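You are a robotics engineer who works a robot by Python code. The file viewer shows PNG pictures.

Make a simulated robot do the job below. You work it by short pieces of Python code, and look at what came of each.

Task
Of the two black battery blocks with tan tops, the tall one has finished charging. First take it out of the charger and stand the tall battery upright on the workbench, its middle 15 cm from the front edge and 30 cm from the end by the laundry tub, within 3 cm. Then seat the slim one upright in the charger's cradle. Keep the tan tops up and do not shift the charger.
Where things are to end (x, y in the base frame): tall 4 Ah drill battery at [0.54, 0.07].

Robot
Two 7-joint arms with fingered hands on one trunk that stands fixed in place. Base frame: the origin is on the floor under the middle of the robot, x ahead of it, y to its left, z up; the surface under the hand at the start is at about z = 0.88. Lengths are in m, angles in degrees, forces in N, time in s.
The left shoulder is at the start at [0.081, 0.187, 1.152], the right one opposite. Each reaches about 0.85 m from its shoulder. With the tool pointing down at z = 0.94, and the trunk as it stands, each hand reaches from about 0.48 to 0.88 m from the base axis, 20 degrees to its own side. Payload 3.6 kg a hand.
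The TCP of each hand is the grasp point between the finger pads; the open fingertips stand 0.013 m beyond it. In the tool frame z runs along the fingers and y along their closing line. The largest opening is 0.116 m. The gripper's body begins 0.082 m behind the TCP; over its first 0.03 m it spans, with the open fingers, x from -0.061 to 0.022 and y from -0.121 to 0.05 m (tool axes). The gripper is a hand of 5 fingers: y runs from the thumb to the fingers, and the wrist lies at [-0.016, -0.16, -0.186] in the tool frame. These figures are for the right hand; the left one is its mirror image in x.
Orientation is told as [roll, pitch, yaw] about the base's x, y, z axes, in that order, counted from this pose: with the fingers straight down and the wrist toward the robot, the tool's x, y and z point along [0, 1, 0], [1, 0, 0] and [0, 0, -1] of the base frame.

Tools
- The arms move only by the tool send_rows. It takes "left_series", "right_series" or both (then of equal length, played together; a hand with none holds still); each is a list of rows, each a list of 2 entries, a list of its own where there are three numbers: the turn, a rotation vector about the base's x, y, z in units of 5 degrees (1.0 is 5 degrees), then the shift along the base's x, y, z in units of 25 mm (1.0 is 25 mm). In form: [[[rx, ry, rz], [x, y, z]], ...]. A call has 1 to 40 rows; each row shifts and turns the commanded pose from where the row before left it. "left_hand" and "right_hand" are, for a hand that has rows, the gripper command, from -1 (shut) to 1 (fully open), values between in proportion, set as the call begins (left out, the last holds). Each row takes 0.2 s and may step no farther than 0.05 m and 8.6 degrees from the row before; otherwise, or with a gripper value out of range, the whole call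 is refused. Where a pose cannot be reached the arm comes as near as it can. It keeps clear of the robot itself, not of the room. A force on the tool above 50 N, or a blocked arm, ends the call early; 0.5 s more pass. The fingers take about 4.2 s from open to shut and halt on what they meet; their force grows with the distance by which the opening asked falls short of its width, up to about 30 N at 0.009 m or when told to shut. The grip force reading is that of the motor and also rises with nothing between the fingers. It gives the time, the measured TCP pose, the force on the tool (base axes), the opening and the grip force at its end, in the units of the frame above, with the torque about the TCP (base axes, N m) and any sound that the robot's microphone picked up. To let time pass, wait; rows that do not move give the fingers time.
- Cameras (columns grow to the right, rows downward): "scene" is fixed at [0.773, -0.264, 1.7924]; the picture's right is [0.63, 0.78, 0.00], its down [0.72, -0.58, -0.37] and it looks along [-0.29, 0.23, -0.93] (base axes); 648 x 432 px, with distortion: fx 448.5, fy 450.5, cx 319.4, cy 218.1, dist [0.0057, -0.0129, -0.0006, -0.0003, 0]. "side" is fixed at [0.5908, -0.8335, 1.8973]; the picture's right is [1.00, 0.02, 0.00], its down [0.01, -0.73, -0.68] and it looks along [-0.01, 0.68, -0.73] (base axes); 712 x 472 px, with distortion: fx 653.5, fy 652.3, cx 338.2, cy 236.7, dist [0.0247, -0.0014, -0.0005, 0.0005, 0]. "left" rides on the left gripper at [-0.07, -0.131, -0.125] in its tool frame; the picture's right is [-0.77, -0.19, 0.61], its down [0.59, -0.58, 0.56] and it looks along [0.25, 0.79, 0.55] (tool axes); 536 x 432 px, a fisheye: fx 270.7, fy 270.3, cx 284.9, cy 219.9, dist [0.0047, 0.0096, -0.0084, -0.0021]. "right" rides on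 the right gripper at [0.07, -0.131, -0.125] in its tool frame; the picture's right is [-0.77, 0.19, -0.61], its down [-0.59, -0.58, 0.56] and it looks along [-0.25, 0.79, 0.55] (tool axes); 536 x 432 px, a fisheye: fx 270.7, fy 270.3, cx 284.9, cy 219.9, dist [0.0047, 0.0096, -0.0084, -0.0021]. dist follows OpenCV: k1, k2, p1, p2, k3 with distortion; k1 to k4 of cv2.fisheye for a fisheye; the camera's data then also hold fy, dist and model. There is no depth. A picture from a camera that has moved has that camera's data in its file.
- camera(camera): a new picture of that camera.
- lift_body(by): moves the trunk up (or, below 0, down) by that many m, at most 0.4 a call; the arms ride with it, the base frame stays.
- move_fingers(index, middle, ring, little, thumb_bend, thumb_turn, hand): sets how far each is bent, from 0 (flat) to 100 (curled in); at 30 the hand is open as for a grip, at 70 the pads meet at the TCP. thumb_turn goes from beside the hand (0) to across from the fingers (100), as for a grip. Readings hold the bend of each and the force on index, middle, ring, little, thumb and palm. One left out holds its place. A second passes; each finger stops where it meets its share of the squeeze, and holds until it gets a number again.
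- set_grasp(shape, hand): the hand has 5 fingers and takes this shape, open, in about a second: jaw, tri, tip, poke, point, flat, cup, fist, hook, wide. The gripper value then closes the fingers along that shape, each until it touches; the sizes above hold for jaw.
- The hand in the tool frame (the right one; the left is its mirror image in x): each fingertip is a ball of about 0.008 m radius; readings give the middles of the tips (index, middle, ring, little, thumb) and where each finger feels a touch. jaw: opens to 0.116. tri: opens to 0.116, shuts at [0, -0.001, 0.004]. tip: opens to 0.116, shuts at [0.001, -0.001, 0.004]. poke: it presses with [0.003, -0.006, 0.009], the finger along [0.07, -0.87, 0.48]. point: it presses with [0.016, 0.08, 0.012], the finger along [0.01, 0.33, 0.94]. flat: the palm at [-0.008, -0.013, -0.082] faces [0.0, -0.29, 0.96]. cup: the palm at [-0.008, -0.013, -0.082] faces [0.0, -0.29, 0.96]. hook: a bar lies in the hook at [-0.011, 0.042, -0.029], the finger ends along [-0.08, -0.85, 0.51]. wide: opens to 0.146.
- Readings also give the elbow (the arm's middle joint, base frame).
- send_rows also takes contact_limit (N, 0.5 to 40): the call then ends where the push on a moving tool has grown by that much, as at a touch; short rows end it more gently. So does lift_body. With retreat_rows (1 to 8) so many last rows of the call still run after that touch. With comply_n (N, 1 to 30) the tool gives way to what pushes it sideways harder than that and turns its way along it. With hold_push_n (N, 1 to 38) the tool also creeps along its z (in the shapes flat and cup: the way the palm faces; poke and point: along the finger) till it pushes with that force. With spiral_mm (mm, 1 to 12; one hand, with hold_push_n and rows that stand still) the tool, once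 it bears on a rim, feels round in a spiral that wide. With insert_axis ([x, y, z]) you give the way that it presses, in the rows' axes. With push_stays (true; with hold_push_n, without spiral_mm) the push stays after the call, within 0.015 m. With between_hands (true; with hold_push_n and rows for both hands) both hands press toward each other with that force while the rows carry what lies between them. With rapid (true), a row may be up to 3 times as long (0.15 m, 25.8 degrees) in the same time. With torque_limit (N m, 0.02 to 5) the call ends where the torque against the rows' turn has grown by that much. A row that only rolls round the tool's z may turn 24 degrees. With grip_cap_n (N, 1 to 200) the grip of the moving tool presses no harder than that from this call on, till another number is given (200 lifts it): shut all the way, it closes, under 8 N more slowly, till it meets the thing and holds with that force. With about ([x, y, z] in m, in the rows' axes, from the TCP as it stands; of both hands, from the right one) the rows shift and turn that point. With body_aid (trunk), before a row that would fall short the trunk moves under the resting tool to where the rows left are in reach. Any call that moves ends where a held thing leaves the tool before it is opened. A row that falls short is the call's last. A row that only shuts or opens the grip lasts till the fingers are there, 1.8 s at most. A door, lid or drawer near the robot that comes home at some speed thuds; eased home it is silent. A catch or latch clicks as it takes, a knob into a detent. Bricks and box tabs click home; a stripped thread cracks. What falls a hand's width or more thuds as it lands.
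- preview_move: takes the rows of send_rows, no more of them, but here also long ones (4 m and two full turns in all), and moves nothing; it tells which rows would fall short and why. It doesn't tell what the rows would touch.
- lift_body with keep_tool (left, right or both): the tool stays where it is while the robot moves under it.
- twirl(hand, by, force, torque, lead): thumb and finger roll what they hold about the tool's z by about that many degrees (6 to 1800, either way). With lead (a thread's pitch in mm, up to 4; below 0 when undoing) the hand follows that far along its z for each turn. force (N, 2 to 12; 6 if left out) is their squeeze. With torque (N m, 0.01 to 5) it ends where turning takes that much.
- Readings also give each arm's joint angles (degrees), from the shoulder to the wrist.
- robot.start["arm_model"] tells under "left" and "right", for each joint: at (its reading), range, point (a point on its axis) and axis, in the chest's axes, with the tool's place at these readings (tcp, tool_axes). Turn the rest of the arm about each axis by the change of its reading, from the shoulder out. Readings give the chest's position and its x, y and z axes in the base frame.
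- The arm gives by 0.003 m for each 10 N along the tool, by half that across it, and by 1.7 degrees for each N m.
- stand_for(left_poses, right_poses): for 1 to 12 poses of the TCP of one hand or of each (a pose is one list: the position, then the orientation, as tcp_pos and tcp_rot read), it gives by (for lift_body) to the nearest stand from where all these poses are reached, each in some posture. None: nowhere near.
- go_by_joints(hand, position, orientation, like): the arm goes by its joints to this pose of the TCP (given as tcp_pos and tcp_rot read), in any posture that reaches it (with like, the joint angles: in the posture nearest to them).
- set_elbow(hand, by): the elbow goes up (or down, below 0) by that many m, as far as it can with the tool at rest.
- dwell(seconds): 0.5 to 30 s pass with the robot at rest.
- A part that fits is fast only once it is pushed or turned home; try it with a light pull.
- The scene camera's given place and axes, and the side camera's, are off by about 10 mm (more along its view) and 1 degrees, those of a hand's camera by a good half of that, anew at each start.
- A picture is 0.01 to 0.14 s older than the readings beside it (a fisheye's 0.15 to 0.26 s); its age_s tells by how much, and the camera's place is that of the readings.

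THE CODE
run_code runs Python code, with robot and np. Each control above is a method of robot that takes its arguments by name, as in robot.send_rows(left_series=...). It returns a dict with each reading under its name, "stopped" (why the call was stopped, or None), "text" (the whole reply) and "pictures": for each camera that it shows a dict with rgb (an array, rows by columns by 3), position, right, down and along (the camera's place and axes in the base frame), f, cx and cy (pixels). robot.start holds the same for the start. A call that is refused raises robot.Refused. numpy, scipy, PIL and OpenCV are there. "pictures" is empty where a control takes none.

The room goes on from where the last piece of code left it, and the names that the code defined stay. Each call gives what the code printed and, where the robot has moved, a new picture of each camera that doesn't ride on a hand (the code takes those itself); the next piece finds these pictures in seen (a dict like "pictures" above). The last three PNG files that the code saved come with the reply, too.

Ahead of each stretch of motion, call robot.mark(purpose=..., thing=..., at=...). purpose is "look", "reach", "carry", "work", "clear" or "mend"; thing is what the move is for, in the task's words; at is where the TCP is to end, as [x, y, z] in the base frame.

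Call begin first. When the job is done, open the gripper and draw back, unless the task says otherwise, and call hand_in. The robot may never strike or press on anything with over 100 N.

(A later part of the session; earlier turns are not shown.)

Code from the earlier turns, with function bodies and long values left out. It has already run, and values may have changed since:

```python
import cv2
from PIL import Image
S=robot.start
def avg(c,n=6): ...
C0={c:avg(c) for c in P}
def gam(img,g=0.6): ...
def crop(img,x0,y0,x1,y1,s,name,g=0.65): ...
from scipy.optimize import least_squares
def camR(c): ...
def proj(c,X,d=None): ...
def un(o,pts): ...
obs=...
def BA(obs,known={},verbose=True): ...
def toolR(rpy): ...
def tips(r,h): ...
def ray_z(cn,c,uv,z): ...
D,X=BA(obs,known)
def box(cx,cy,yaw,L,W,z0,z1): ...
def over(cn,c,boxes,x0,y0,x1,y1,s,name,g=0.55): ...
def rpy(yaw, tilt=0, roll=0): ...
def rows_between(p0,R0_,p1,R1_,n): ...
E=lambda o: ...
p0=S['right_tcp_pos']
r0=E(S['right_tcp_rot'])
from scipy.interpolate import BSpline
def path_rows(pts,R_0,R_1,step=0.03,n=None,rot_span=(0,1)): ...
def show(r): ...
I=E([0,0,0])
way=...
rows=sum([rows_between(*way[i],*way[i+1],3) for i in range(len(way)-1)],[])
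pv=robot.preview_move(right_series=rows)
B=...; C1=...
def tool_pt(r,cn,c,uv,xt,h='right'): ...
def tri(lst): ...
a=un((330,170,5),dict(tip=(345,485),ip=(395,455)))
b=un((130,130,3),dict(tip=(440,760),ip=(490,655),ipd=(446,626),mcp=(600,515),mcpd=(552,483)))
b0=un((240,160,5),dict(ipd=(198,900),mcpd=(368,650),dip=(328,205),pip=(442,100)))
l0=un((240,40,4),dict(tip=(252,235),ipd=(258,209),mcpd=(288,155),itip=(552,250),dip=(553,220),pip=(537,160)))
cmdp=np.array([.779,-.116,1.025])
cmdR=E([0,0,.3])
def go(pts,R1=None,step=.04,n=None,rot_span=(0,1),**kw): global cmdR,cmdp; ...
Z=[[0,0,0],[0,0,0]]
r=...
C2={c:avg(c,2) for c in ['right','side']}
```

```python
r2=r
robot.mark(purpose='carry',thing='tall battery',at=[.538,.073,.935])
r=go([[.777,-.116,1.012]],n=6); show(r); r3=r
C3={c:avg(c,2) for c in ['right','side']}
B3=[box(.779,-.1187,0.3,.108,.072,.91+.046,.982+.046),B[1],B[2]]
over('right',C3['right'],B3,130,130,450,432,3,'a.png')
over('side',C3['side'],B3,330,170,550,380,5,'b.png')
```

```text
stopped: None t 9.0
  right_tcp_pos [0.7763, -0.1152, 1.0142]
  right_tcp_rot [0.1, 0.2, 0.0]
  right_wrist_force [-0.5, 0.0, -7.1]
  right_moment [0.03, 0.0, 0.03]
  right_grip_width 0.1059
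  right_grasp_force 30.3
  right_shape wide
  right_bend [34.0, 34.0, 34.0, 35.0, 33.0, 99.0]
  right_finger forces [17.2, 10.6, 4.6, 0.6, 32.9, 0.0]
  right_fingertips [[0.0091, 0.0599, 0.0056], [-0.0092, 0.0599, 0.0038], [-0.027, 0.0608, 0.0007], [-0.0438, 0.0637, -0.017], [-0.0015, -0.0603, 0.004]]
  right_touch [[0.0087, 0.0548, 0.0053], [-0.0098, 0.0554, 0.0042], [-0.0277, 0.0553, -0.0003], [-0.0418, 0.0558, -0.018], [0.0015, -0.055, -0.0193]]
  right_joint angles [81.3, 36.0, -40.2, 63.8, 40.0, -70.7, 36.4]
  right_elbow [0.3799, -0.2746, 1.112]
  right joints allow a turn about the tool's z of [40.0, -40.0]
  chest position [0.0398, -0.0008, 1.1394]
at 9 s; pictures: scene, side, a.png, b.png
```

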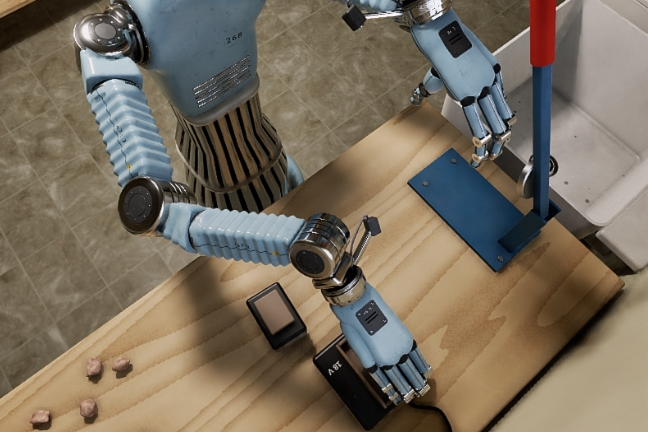

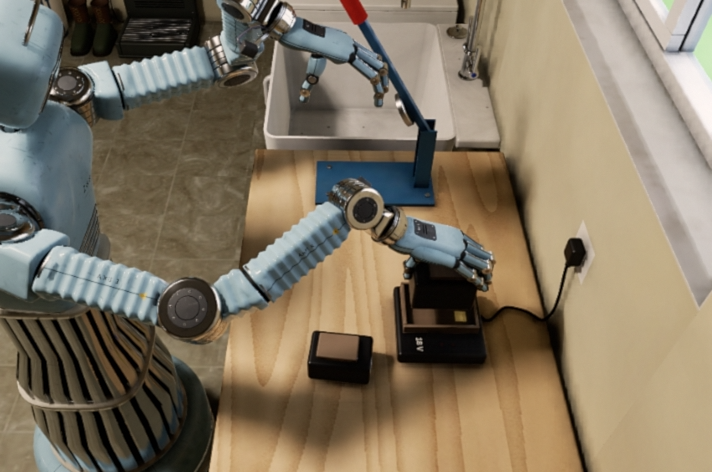

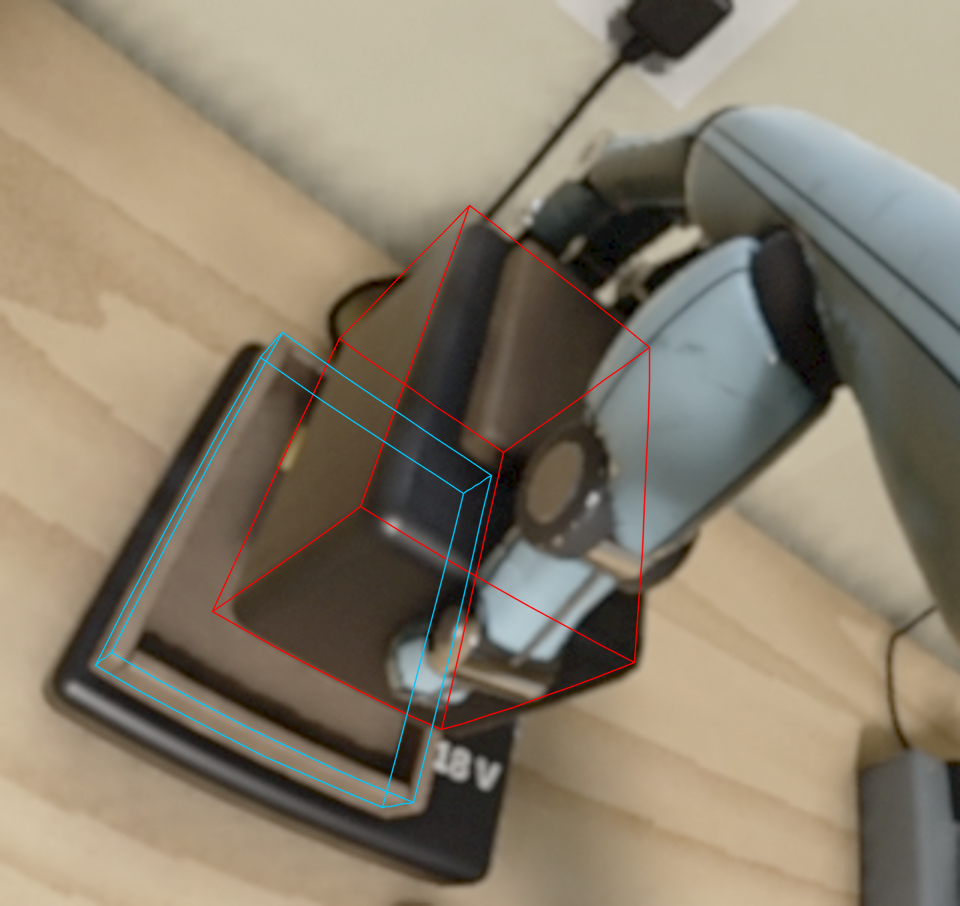

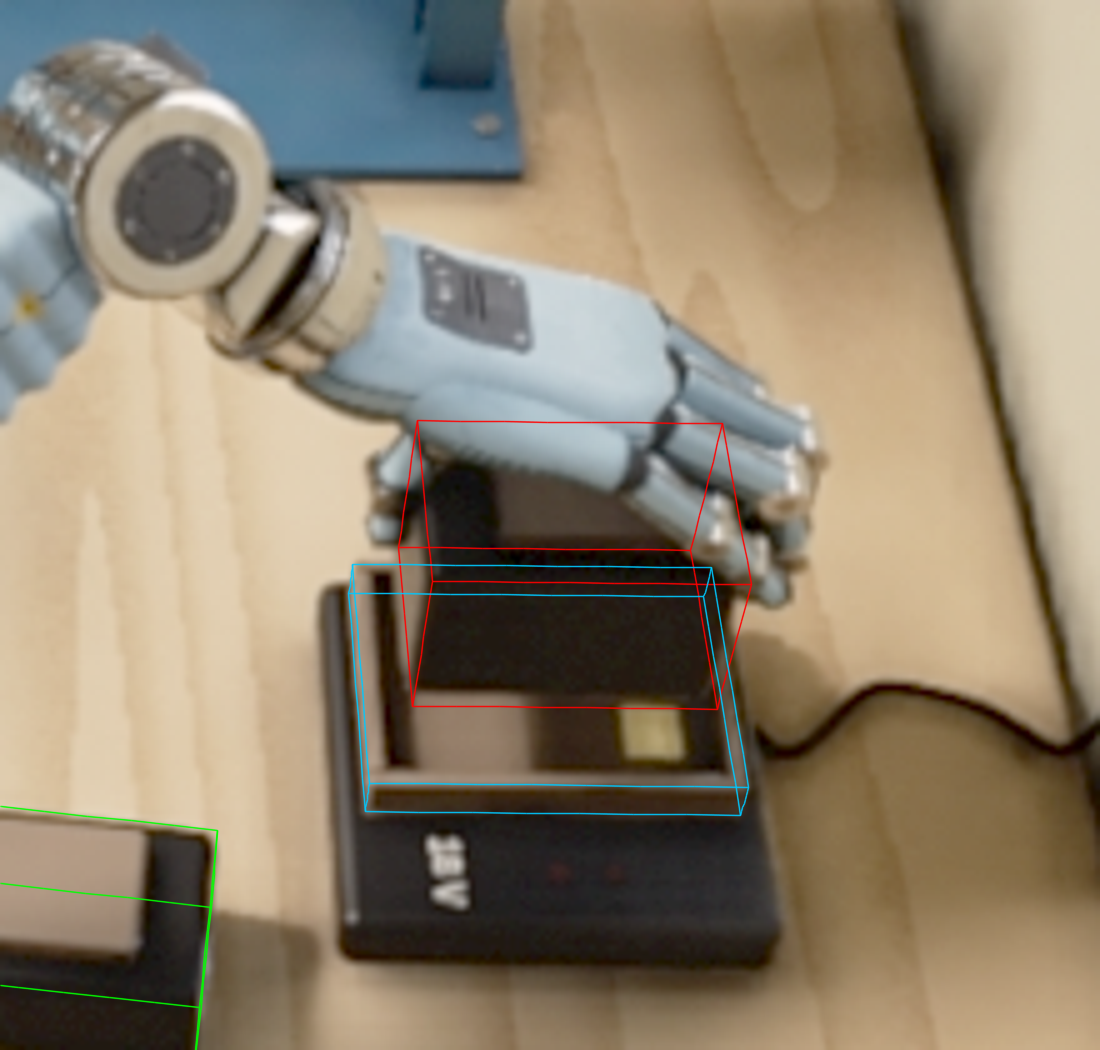

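```python
robot.mark(purpose='carry',thing='tall battery',at=[.540,.073,.934])
r=go([[.55,.065,1.025],[.540,.073,.952]],R1=E([0,-1.5,0]),step=.04); show(r)
if not r['stopped'] and r['right_wrist_force'][2]<-5:
    r=go([[.540,.073,.926]],n=8,contact_limit=4); show(r)
C4={c:avg(c,3) for c in ['right','side','scene']}
B4=[box(.54,.07,0,.108,.072,.88,.952),B[1],B[2]]
over('right',C4['right'],B4,130,130,450,432,3,'a.png')
over('side',C4['side'],B4,250,140,510,400,4,'b.png')
over('scene',C4['scene'],B4,230,260,460,432,5,'c.png')
```

```text
stopped: None t 12.1
  right_tcp_pos [0.5393, 0.0741, 0.9536]
  right_tcp_rot [0.0, -1.6, 0.0]
  right_wrist_force [-0.1, -0.2, -5.7]
  right_moment [0.0, 0.04, -0.01]
  right_grip_width 0.1063
  right_grasp_force 29.7
  right_shape wide
  right_bend [34.0, 34.0, 34.0, 36.0, 33.0, 98.0]
  right_finger forces [17.3, 10.1, 3.9, 1.8, 33.5, 0.0]
  right_fingertips [[0.0091, 0.0599, 0.0056], [-0.0102, 0.0602, 0.0046], [-0.0279, 0.0607, -0.0002], [-0.0444, 0.0606, -0.0164], [0.0, -0.061, 0.0036]]
  right_touch [[0.009, 0.0555, 0.0048], [-0.0102, 0.0548, 0.0048], [-0.0286, 0.055, -0.0003], [-0.0424, 0.055, -0.0173], [0.0007, -0.0543, -0.0194]]
  right_joint angles [73.6, 22.6, -54.6, 112.4, 21.9, -107.9, 77.2]
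  right_elbow [0.3733, -0.2156, 1.0422]
  right joints allow a turn about the tool's z of [80.0, -130.0]
  chest position [0.0399, -0.0004, 1.1391]
stopped: stopped in row 7 (right hand): the force on the tool changed by as much as was asked; the commanded pose now lies on the row's line, as far along as the tool got t 14.0
  right_tcp_pos [0.5384, 0.0731, 0.9347]
  right_tcp_rot [-0.2, -1.5, 0.0]
  right_wrist_force [0.8, -0.7, -6.0]
  right_moment [0.0, 0.03, -0.07]
  right_grip_width 0.1063
  right_grasp_force 29.8
  right_shape wide
  right_bend [34.0, 34.0, 34.0, 36.0, 33.0, 98.0]
  right_finger forces [17.1, 10.1, 4.5, 1.8, 34.3, 0.1]
  right_fingertips [[0.0091, 0.0599, 0.0056], [-0.0102, 0.0602, 0.0046], [-0.028, 0.0607, -0.0004], [-0.0449, 0.0594, -0.0154], [0.0, -0.061, 0.0036]]
  right_touch [[0.009, 0.0547, 0.0052], [-0.0103, 0.0558, 0.0045], [-0.0279, 0.0547, 0.0001], [-0.0422, 0.0544, -0.0178], [0.0014, -0.0552, -0.019]]
  right_joint angles [71.5, 22.6, -56.2, 112.1, 20.0, -106.2, 77.6]
  right_elbow [0.3684, -0.2178, 1.0281]
  right joints allow a turn about the tool's z of [10.0, -130.0]
  chest position [0.0395, -0.0006, 1.1392]
at 14 s; pictures: scene, side, a.png, b.png, c.png
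```

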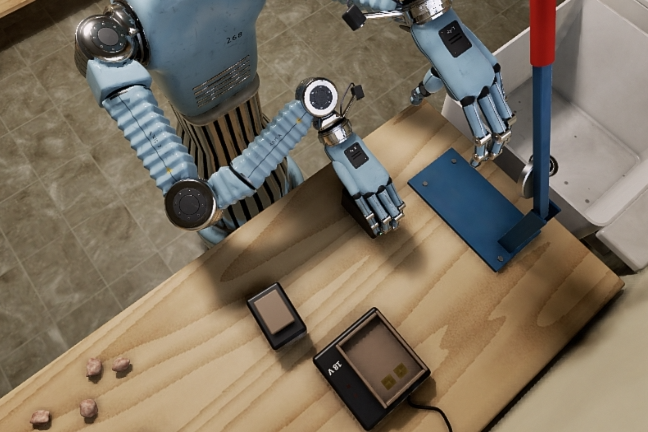

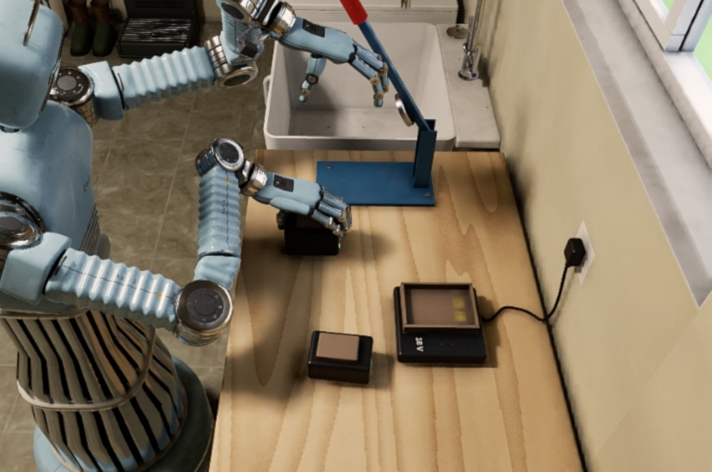

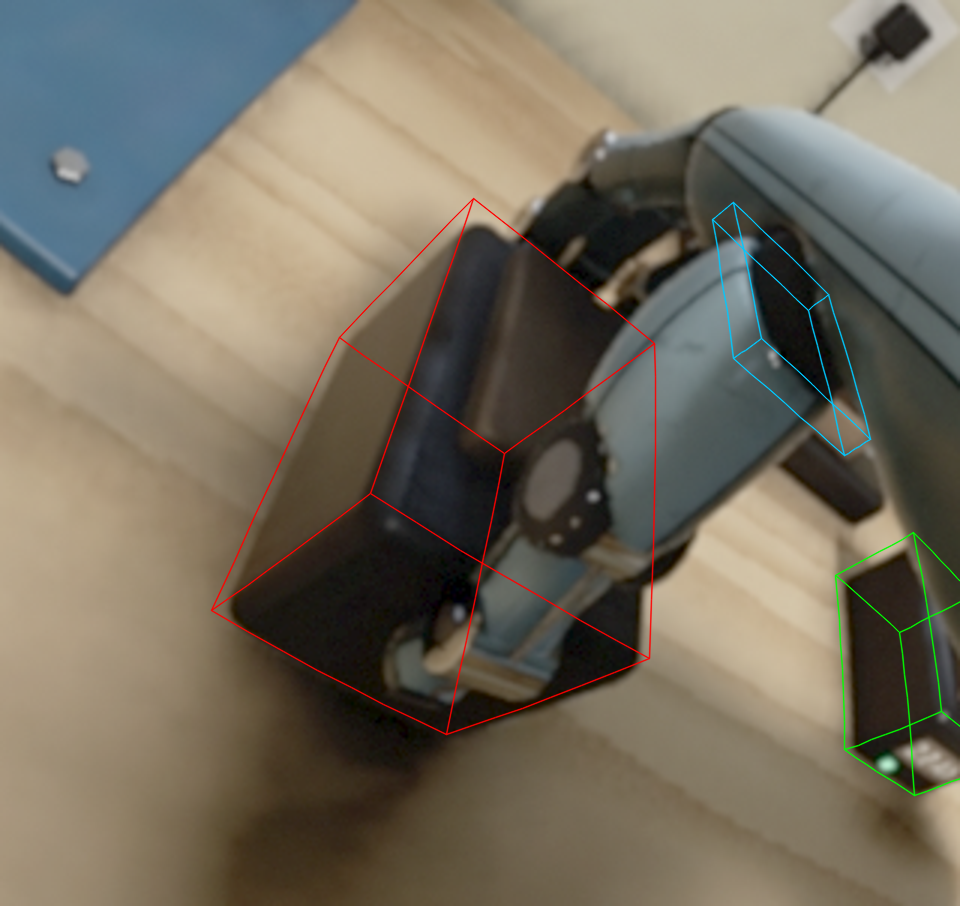

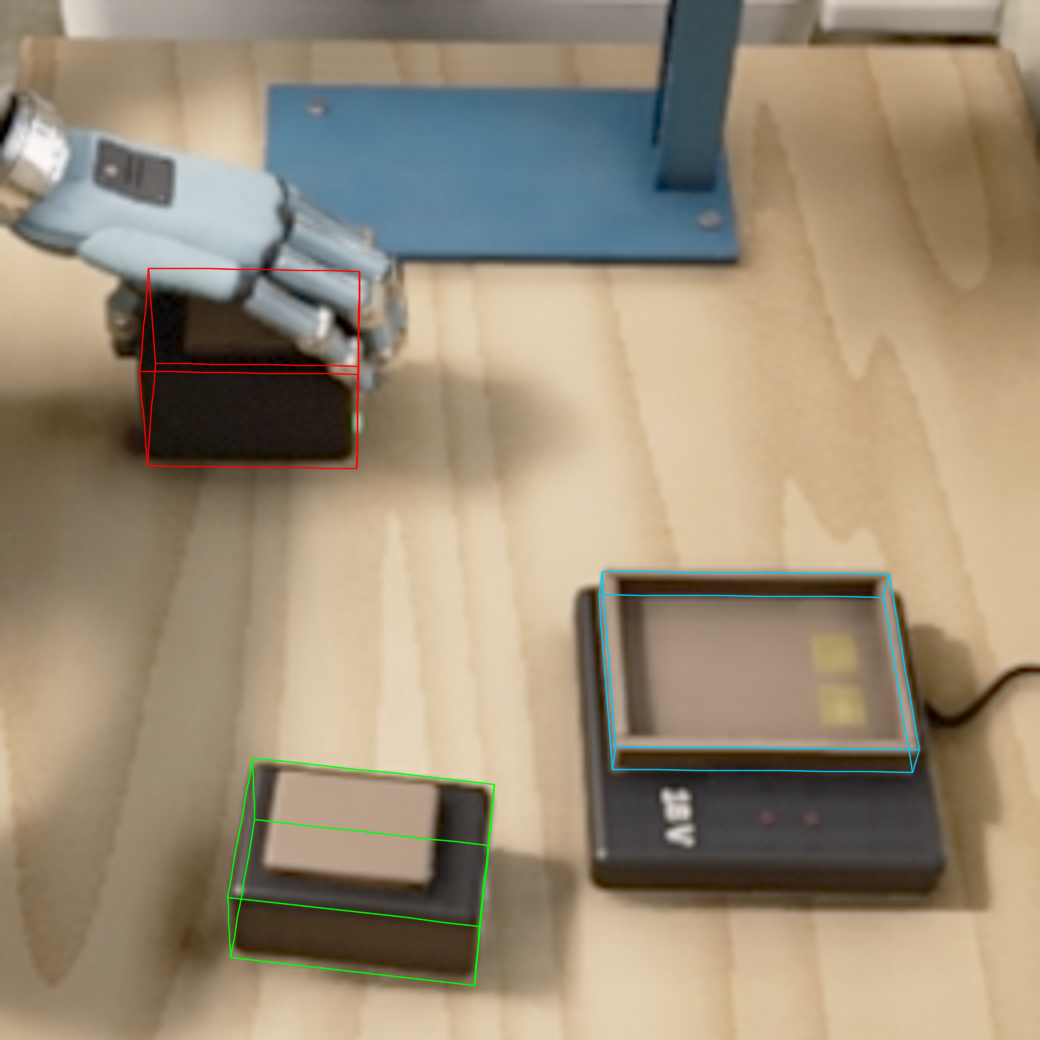

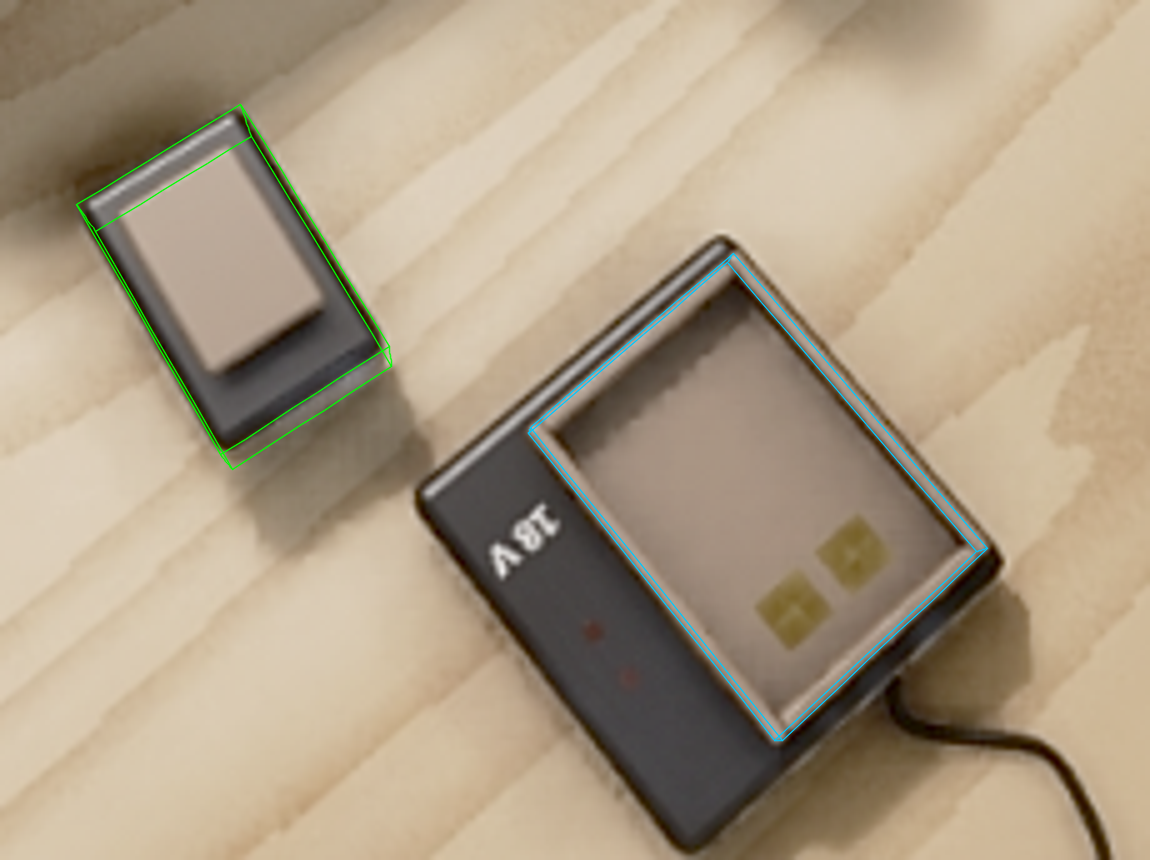

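```python
robot.mark(purpose='clear',thing='tall battery',at=[.535,.073,.933])
rows=[[[0,0,0],[0,0,-.002/.025]],Z,Z,[[0,0,0],[-.0015/.025,0,0]],[[0,0,0],[-.0025/.025,0,0]]]
r=robot.send_rows(right_series=rows,right_hand=0.8); show(r)
cmdp=cmdp+[-.004,0,-.002]
C5={c:avg(c,2) for c in ['right','side']}
over('right',C5['right'],B4[:1],130,130,450,432,3,'a.png')
```

```text
stopped: None t 15.5
  right_tcp_pos [0.5354, 0.0734, 0.933]
  right_tcp_rot [-0.1, -1.5, -0.1]
  right_wrist_force [0.0, -0.7, 0.1]
  right_moment [0.0, 0.0, 0.01]
  right_grip_width 0.1343
  right_grasp_force 0.1
  right_shape wide
  right_bend [26.0, 26.0, 26.0, 24.0, 38.0, 97.0]
  right_finger forces [0.0, 0.0, 0.0, 0.1, 0.0, 0.0]
  right_fingertips [[0.0094, 0.0743, -0.0006], [-0.0104, 0.0742, -0.0004], [-0.0276, 0.074, -0.0038], [-0.0453, 0.0726, -0.0259], [-0.0002, -0.0744, -0.001]]
  right_joint angles [71.1, 22.4, -56.5, 112.7, 19.5, -106.6, 78.0]
  right_elbow [0.3676, -0.2182, 1.0294]
  right joints allow a turn about the tool's z of [10.0, -130.0]
  chest position [0.04, -0.0011, 1.1381]
at 15 s; pictures: scene, side, a.png
```

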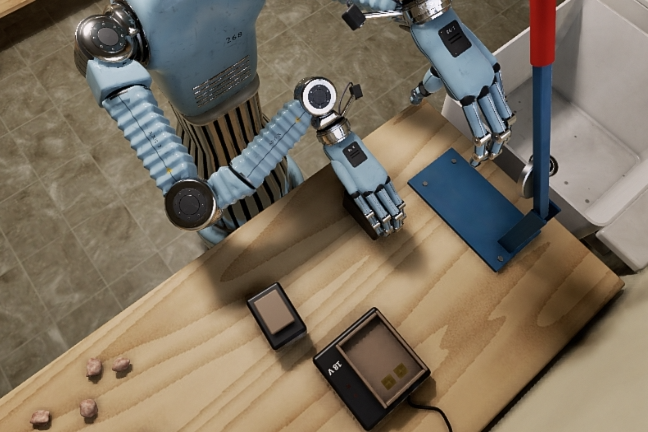

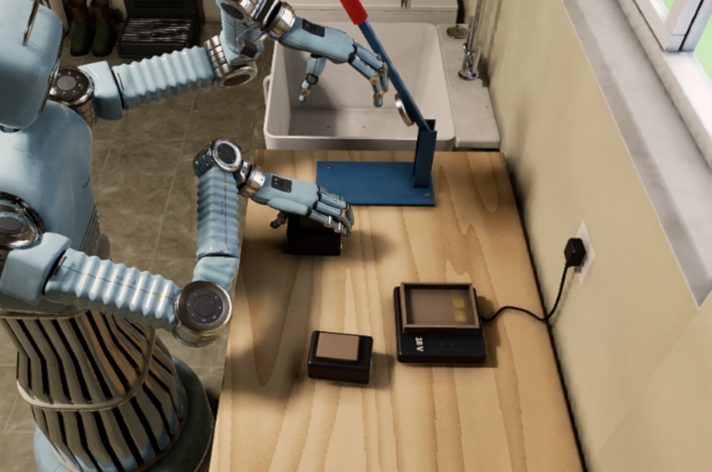

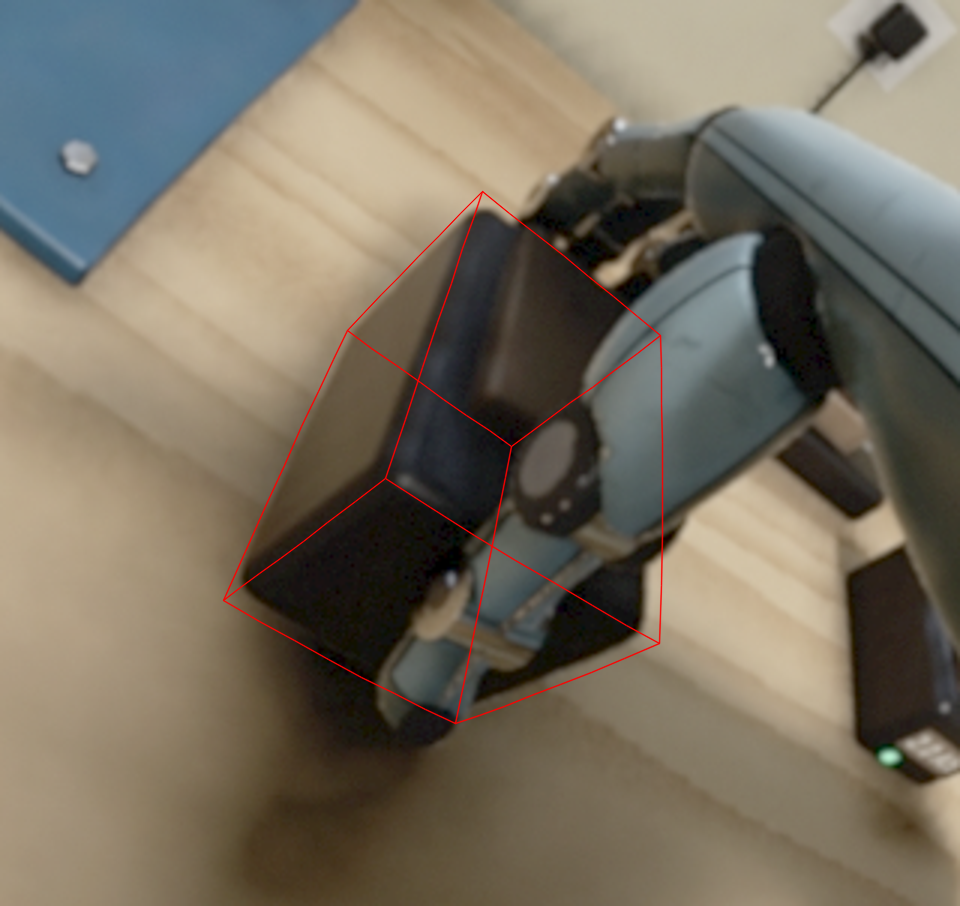

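```python
robot.mark(purpose='reach',thing='slim battery',at=[.596,-.2178,.918])
r=go([[cmdp[0],cmdp[1],.975],[cmdp[0],cmdp[1],1.012],[.596,-.2178,1.012],[.596,-.2178,.965]],R1=E([0,-2,-6.5]),step=.04,rot_span=(.2,.9),right_hand=1.0); show(r)
C6={c:avg(c,3) for c in ['right','side','scene']}
over('right',C6['right'],B4,130,130,450,432,3,'a.png')
over('side',C6['side'],B4,250,140,510,400,4,'b.png')
```

```text
stopped: None t 18.8
  right_tcp_pos [0.5984, -0.2174, 0.9655]
  right_tcp_rot [0.1, -1.8, -6.4]
  right_wrist_force [0.6, -0.5, -0.6]
  right_moment [-0.03, 0.01, 0.0]
  right_grip_width 0.1452
  right_grasp_force 0.0
  right_shape wide
  right_bend [22.0, 23.0, 22.0, 16.0, 38.0, 97.0]
  right_finger forces [0.0, 0.0, 0.0, 0.0, 0.1, 0.0]
  right_fingertips [[0.0082, 0.0815, -0.0047], [-0.0091, 0.081, -0.005], [-0.0281, 0.0826, -0.01], [-0.0444, 0.0779, -0.0322], [0.0, -0.0799, -0.0042]]
  right_joint angles [56.5, 69.3, -39.6, 119.4, 40.5, -78.3, 65.5]
  right_elbow [0.2564, -0.4409, 1.0957]
  right joints allow a turn about the tool's z of [110.0, -110.0]
  chest position [0.0402, -0.0004, 1.1386]
at 19 s; pictures: scene, side, a.png, b.png
```

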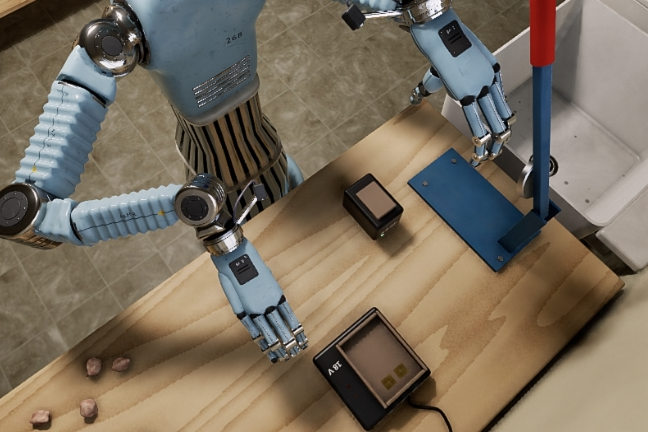

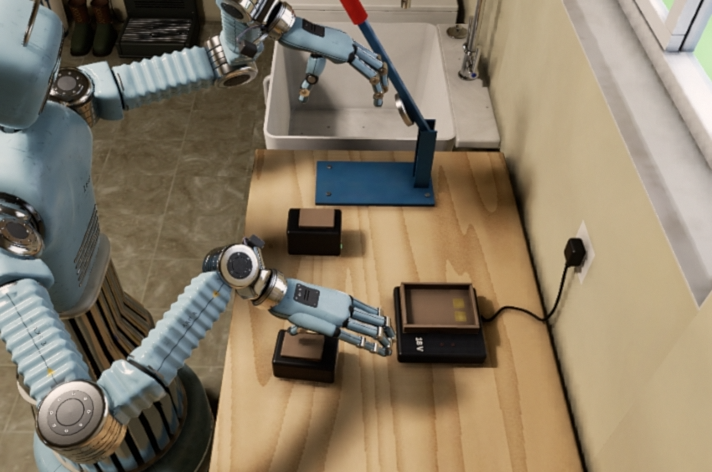

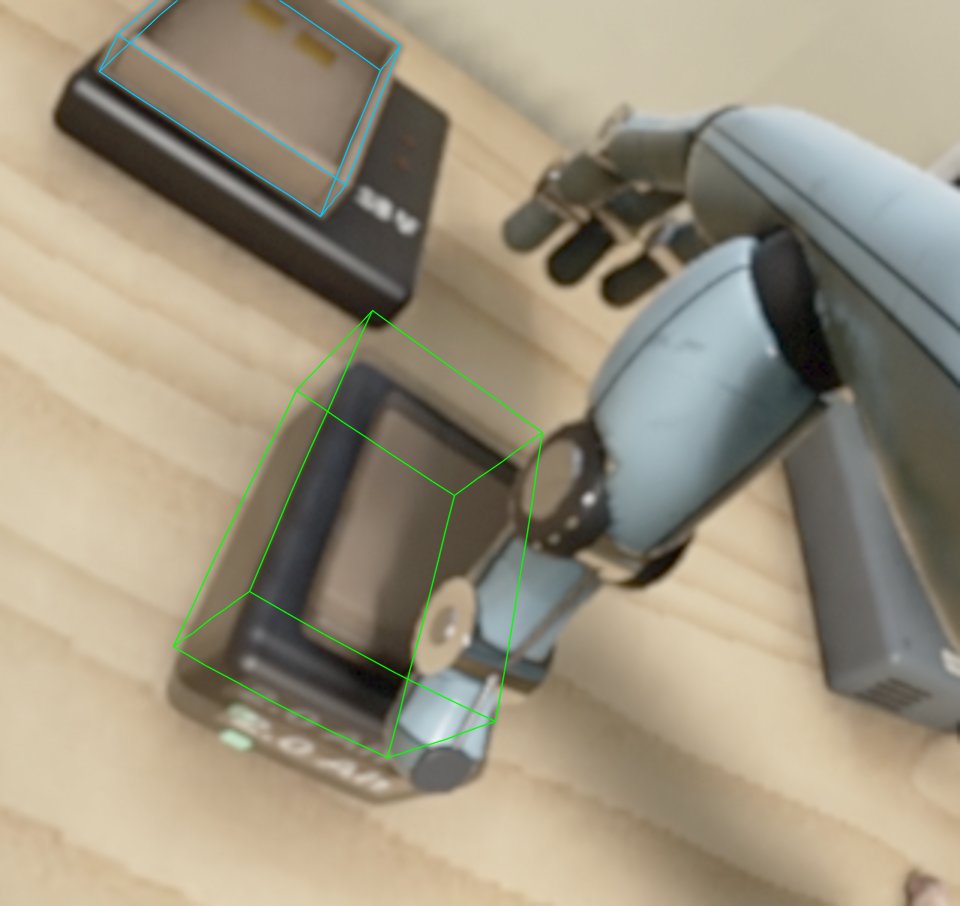

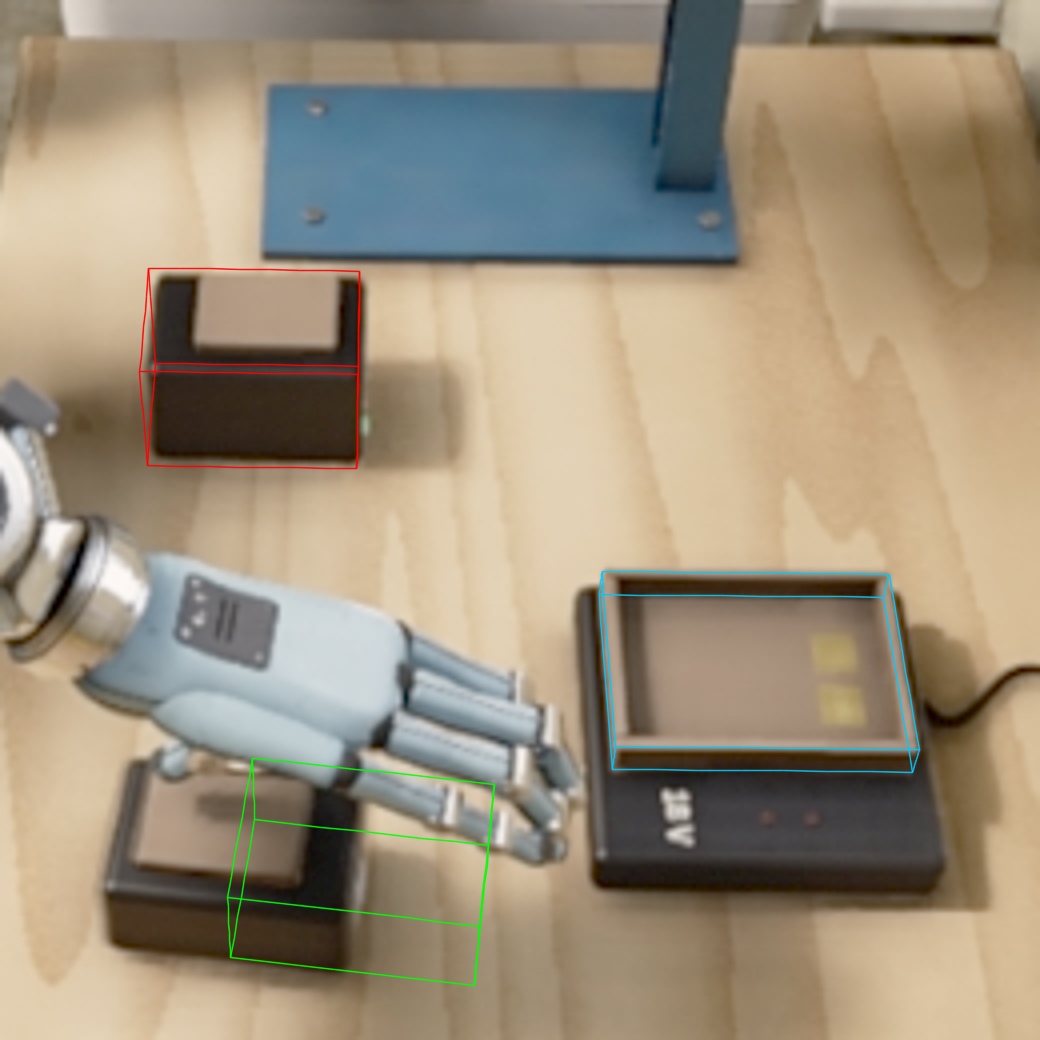

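```python
C7={c:avg(c,3) for c in ['right','side','scene','left']}
C7b={c:avg(c,3) for c in ['right','side']}
for c in C7b: print(c,np.abs(cv2.GaussianBlur(C7[c]['rgb'].astype(float)-C7b[c]['rgb'],(0,0),1.5)).max(), np.abs(cv2.GaussianBlur(C7[c]['rgb'].astype(float)-C6[c]['rgb'],(0,0),1.5)).max())
B7=[box(.542,.07,0,.108,.072,.88,.952),box(.543,-.221,-4.5,.108,.072,.88,.93),B[2]]
over('right',C7b['right'],B7,130,230,350,432,5,'a.png')
over('side',C7b['side'],B7,255,305,365,395,10,'b.png')
Image.fromarray(np.hstack([C7['left']['rgb'],C7b['right']['rgb']])).save('c.png')
```

```text
right 1.9584568748840494 179.34003213875528
side 1.0510860047140673 178.76145020509085
at 19 s; pictures: a.png, b.png, c.png
```

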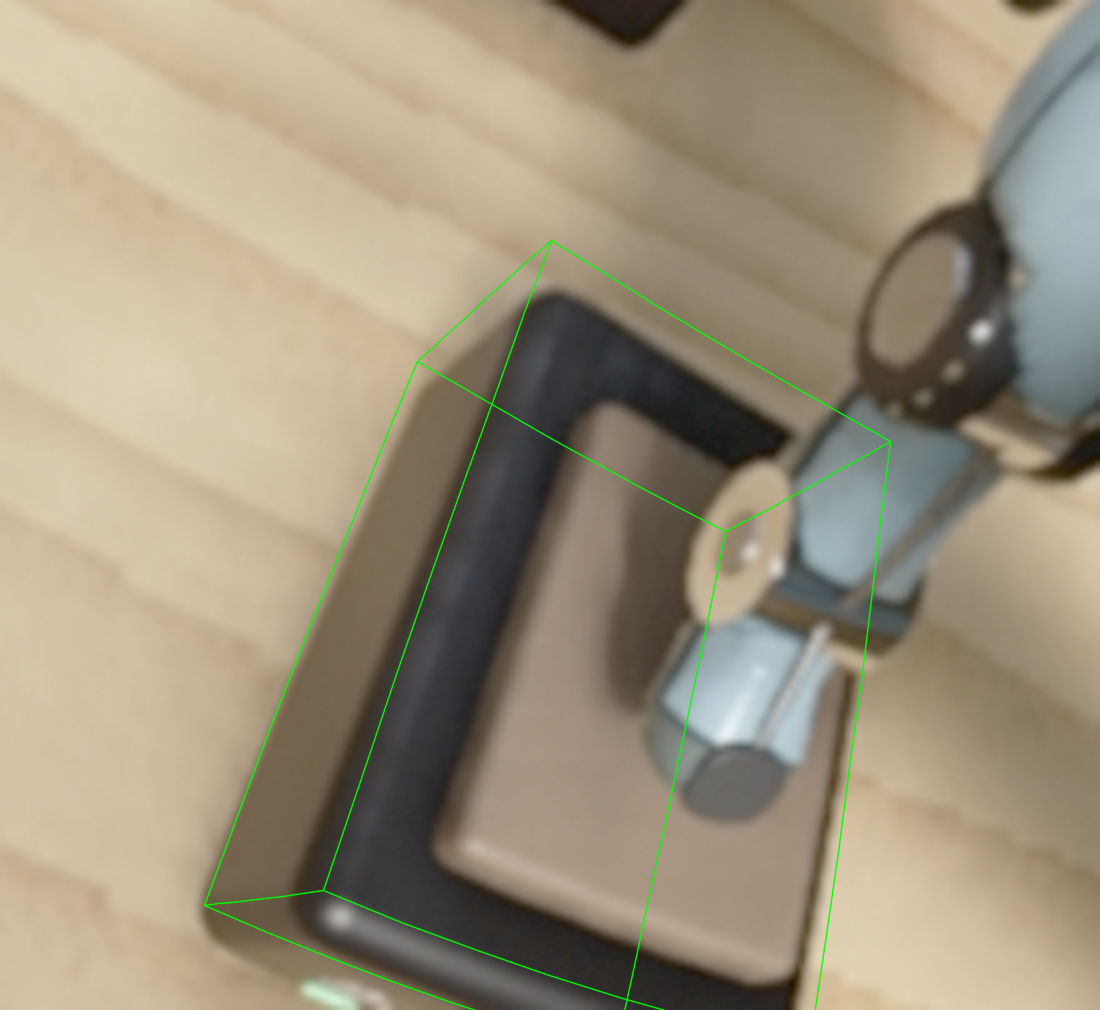

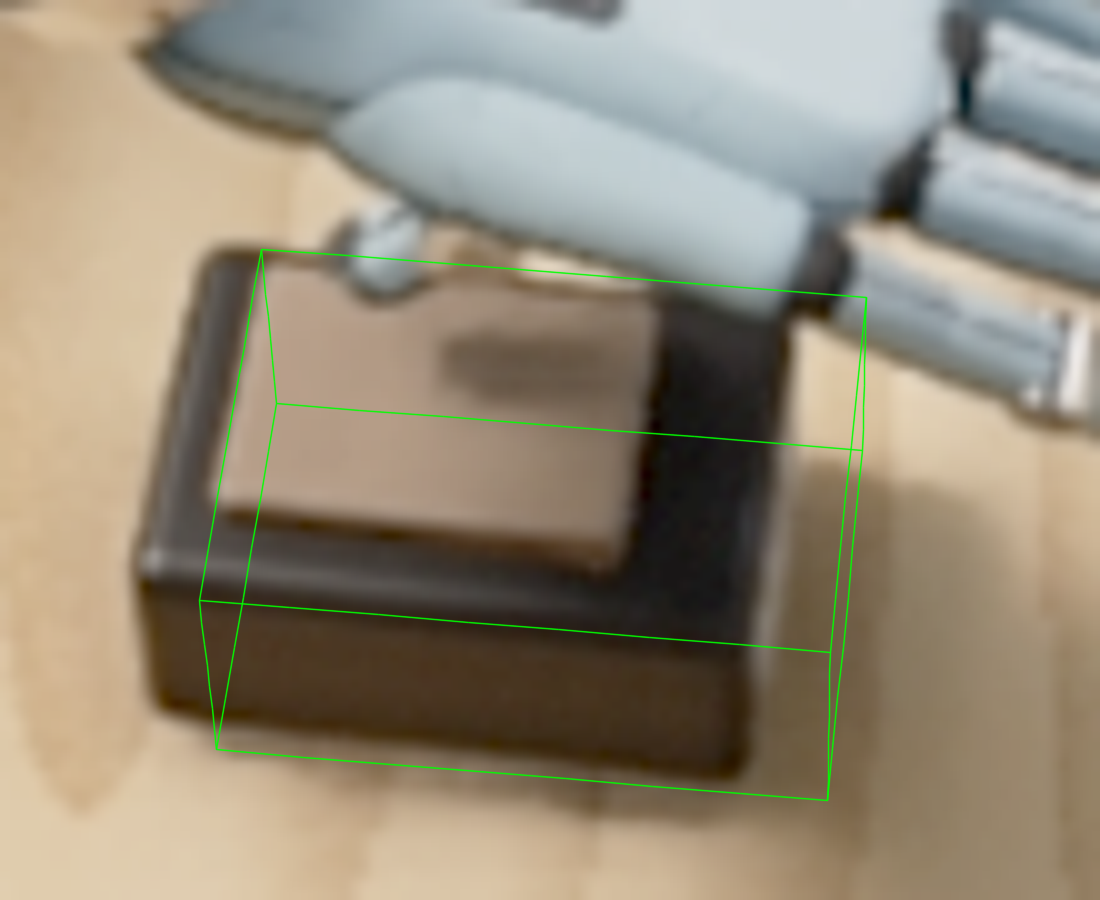

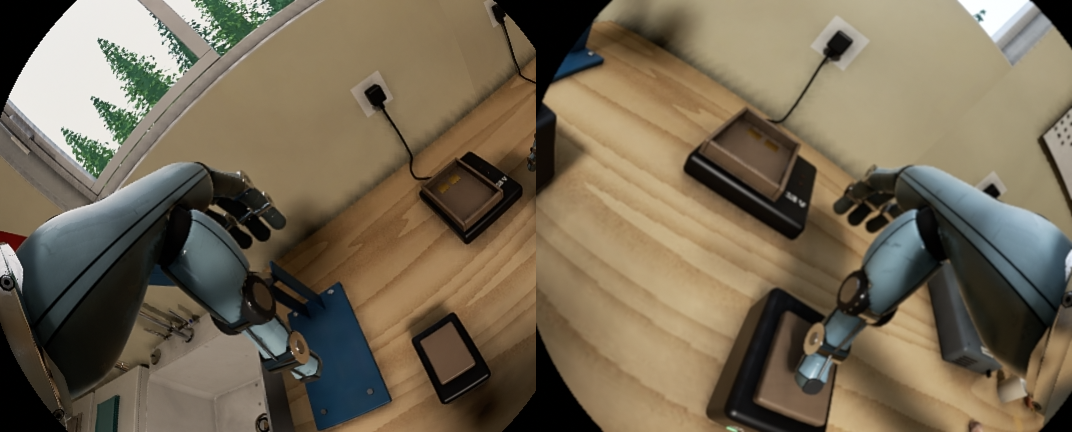

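```python
def fitpose(lst,z):
    loc=dict(S1=(-1,1),S2=(1,1),S3=(1,-1),S4=(-1,-1))
    def res(v):
        c,s=np.cos(np.radians(v[2])),np.sin(np.radians(v[2])); out=[]
        for cn,cam,o in lst:
            for k,(a,b) in loc.items():
                if k in o:
                    x,y=a*.0345-.0054,b*.0242
                    out.append(proj(cam,[v[0]+c*x-s*y,v[1]+s*x+c*y,z],D[cn])[0]-o[k])
        return np.concatenate(out)
    s=least_squares(res,[.55,-.2,0],x_scale=[.01,.01,1]); return s.x.round(4),s.fun.round(1)
print('old',fitpose([obs[1]],.941))
o1=('side',C7b['side'],un((255,305,10),dict(S1=(250,263),S2=(660,298),S3=(625,545),S4=(210,502))))
o2=('right',C7b['right'],un((130,230,5),dict(S1=(450,858),S2=(600,392),S4=(795,975))))
print(fitpose([o1],.941)); print(fitpose([o2],.941)); v=fitpose([o1,o2],.941)[0]; print(v)
B7[1]=box(*v,.108,.072,.88,.93)
over('right',C7b['right'],B7,130,230,350,432,5,'a.png')
over('side',C7b['side'],B7,255,305,365,395,10,'b.png')
c_,s_=np.cos(np.radians(v[2])),np.sin(np.radians(v[2]))
g=np.array([v[0]-.003*c_-.003*s_,v[1]-.003*s_+.003*c_,.918]); print(g)
print(robot.preview_move(right_series=path_rows([cmdp,[g[0]+.005,g[1],.966],[g[0],g[1],.95],g],cmdR,E([0,-2,v[2]]),n=8))['text'])
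```

```text
old (array([ 0.5989, -0.221 , -5.2152]), array([ 0.2,  0.3, -0. ,  0.2, -0.3, -0.3,  0.2, -0.1]))
(array([ 0.5309, -0.2197, -5.0369]), array([ 1. ,  0.4, -0.9,  0.3, -0.7, -0.6,  0.6,  0.1]))
(array([ 0.5367, -0.2192, -5.2351]), array([ 1.2, -0.6, -0.7,  1.5, -1.2, -0.4]))
[ 0.5356 -0.2193 -5.5193]
[ 0.53290245 -0.21602537  0.918     ]
every row is in reach
right fingertips at the last pose, as now bent (base frame): [[0.615, -0.215, 0.926], [0.614, -0.233, 0.926], [0.613, -0.252, 0.931], [0.606, -0.268, 0.953], [0.454, -0.208, 0.919]]
at 19 s; pictures: scene, side, a.png, b.png
```

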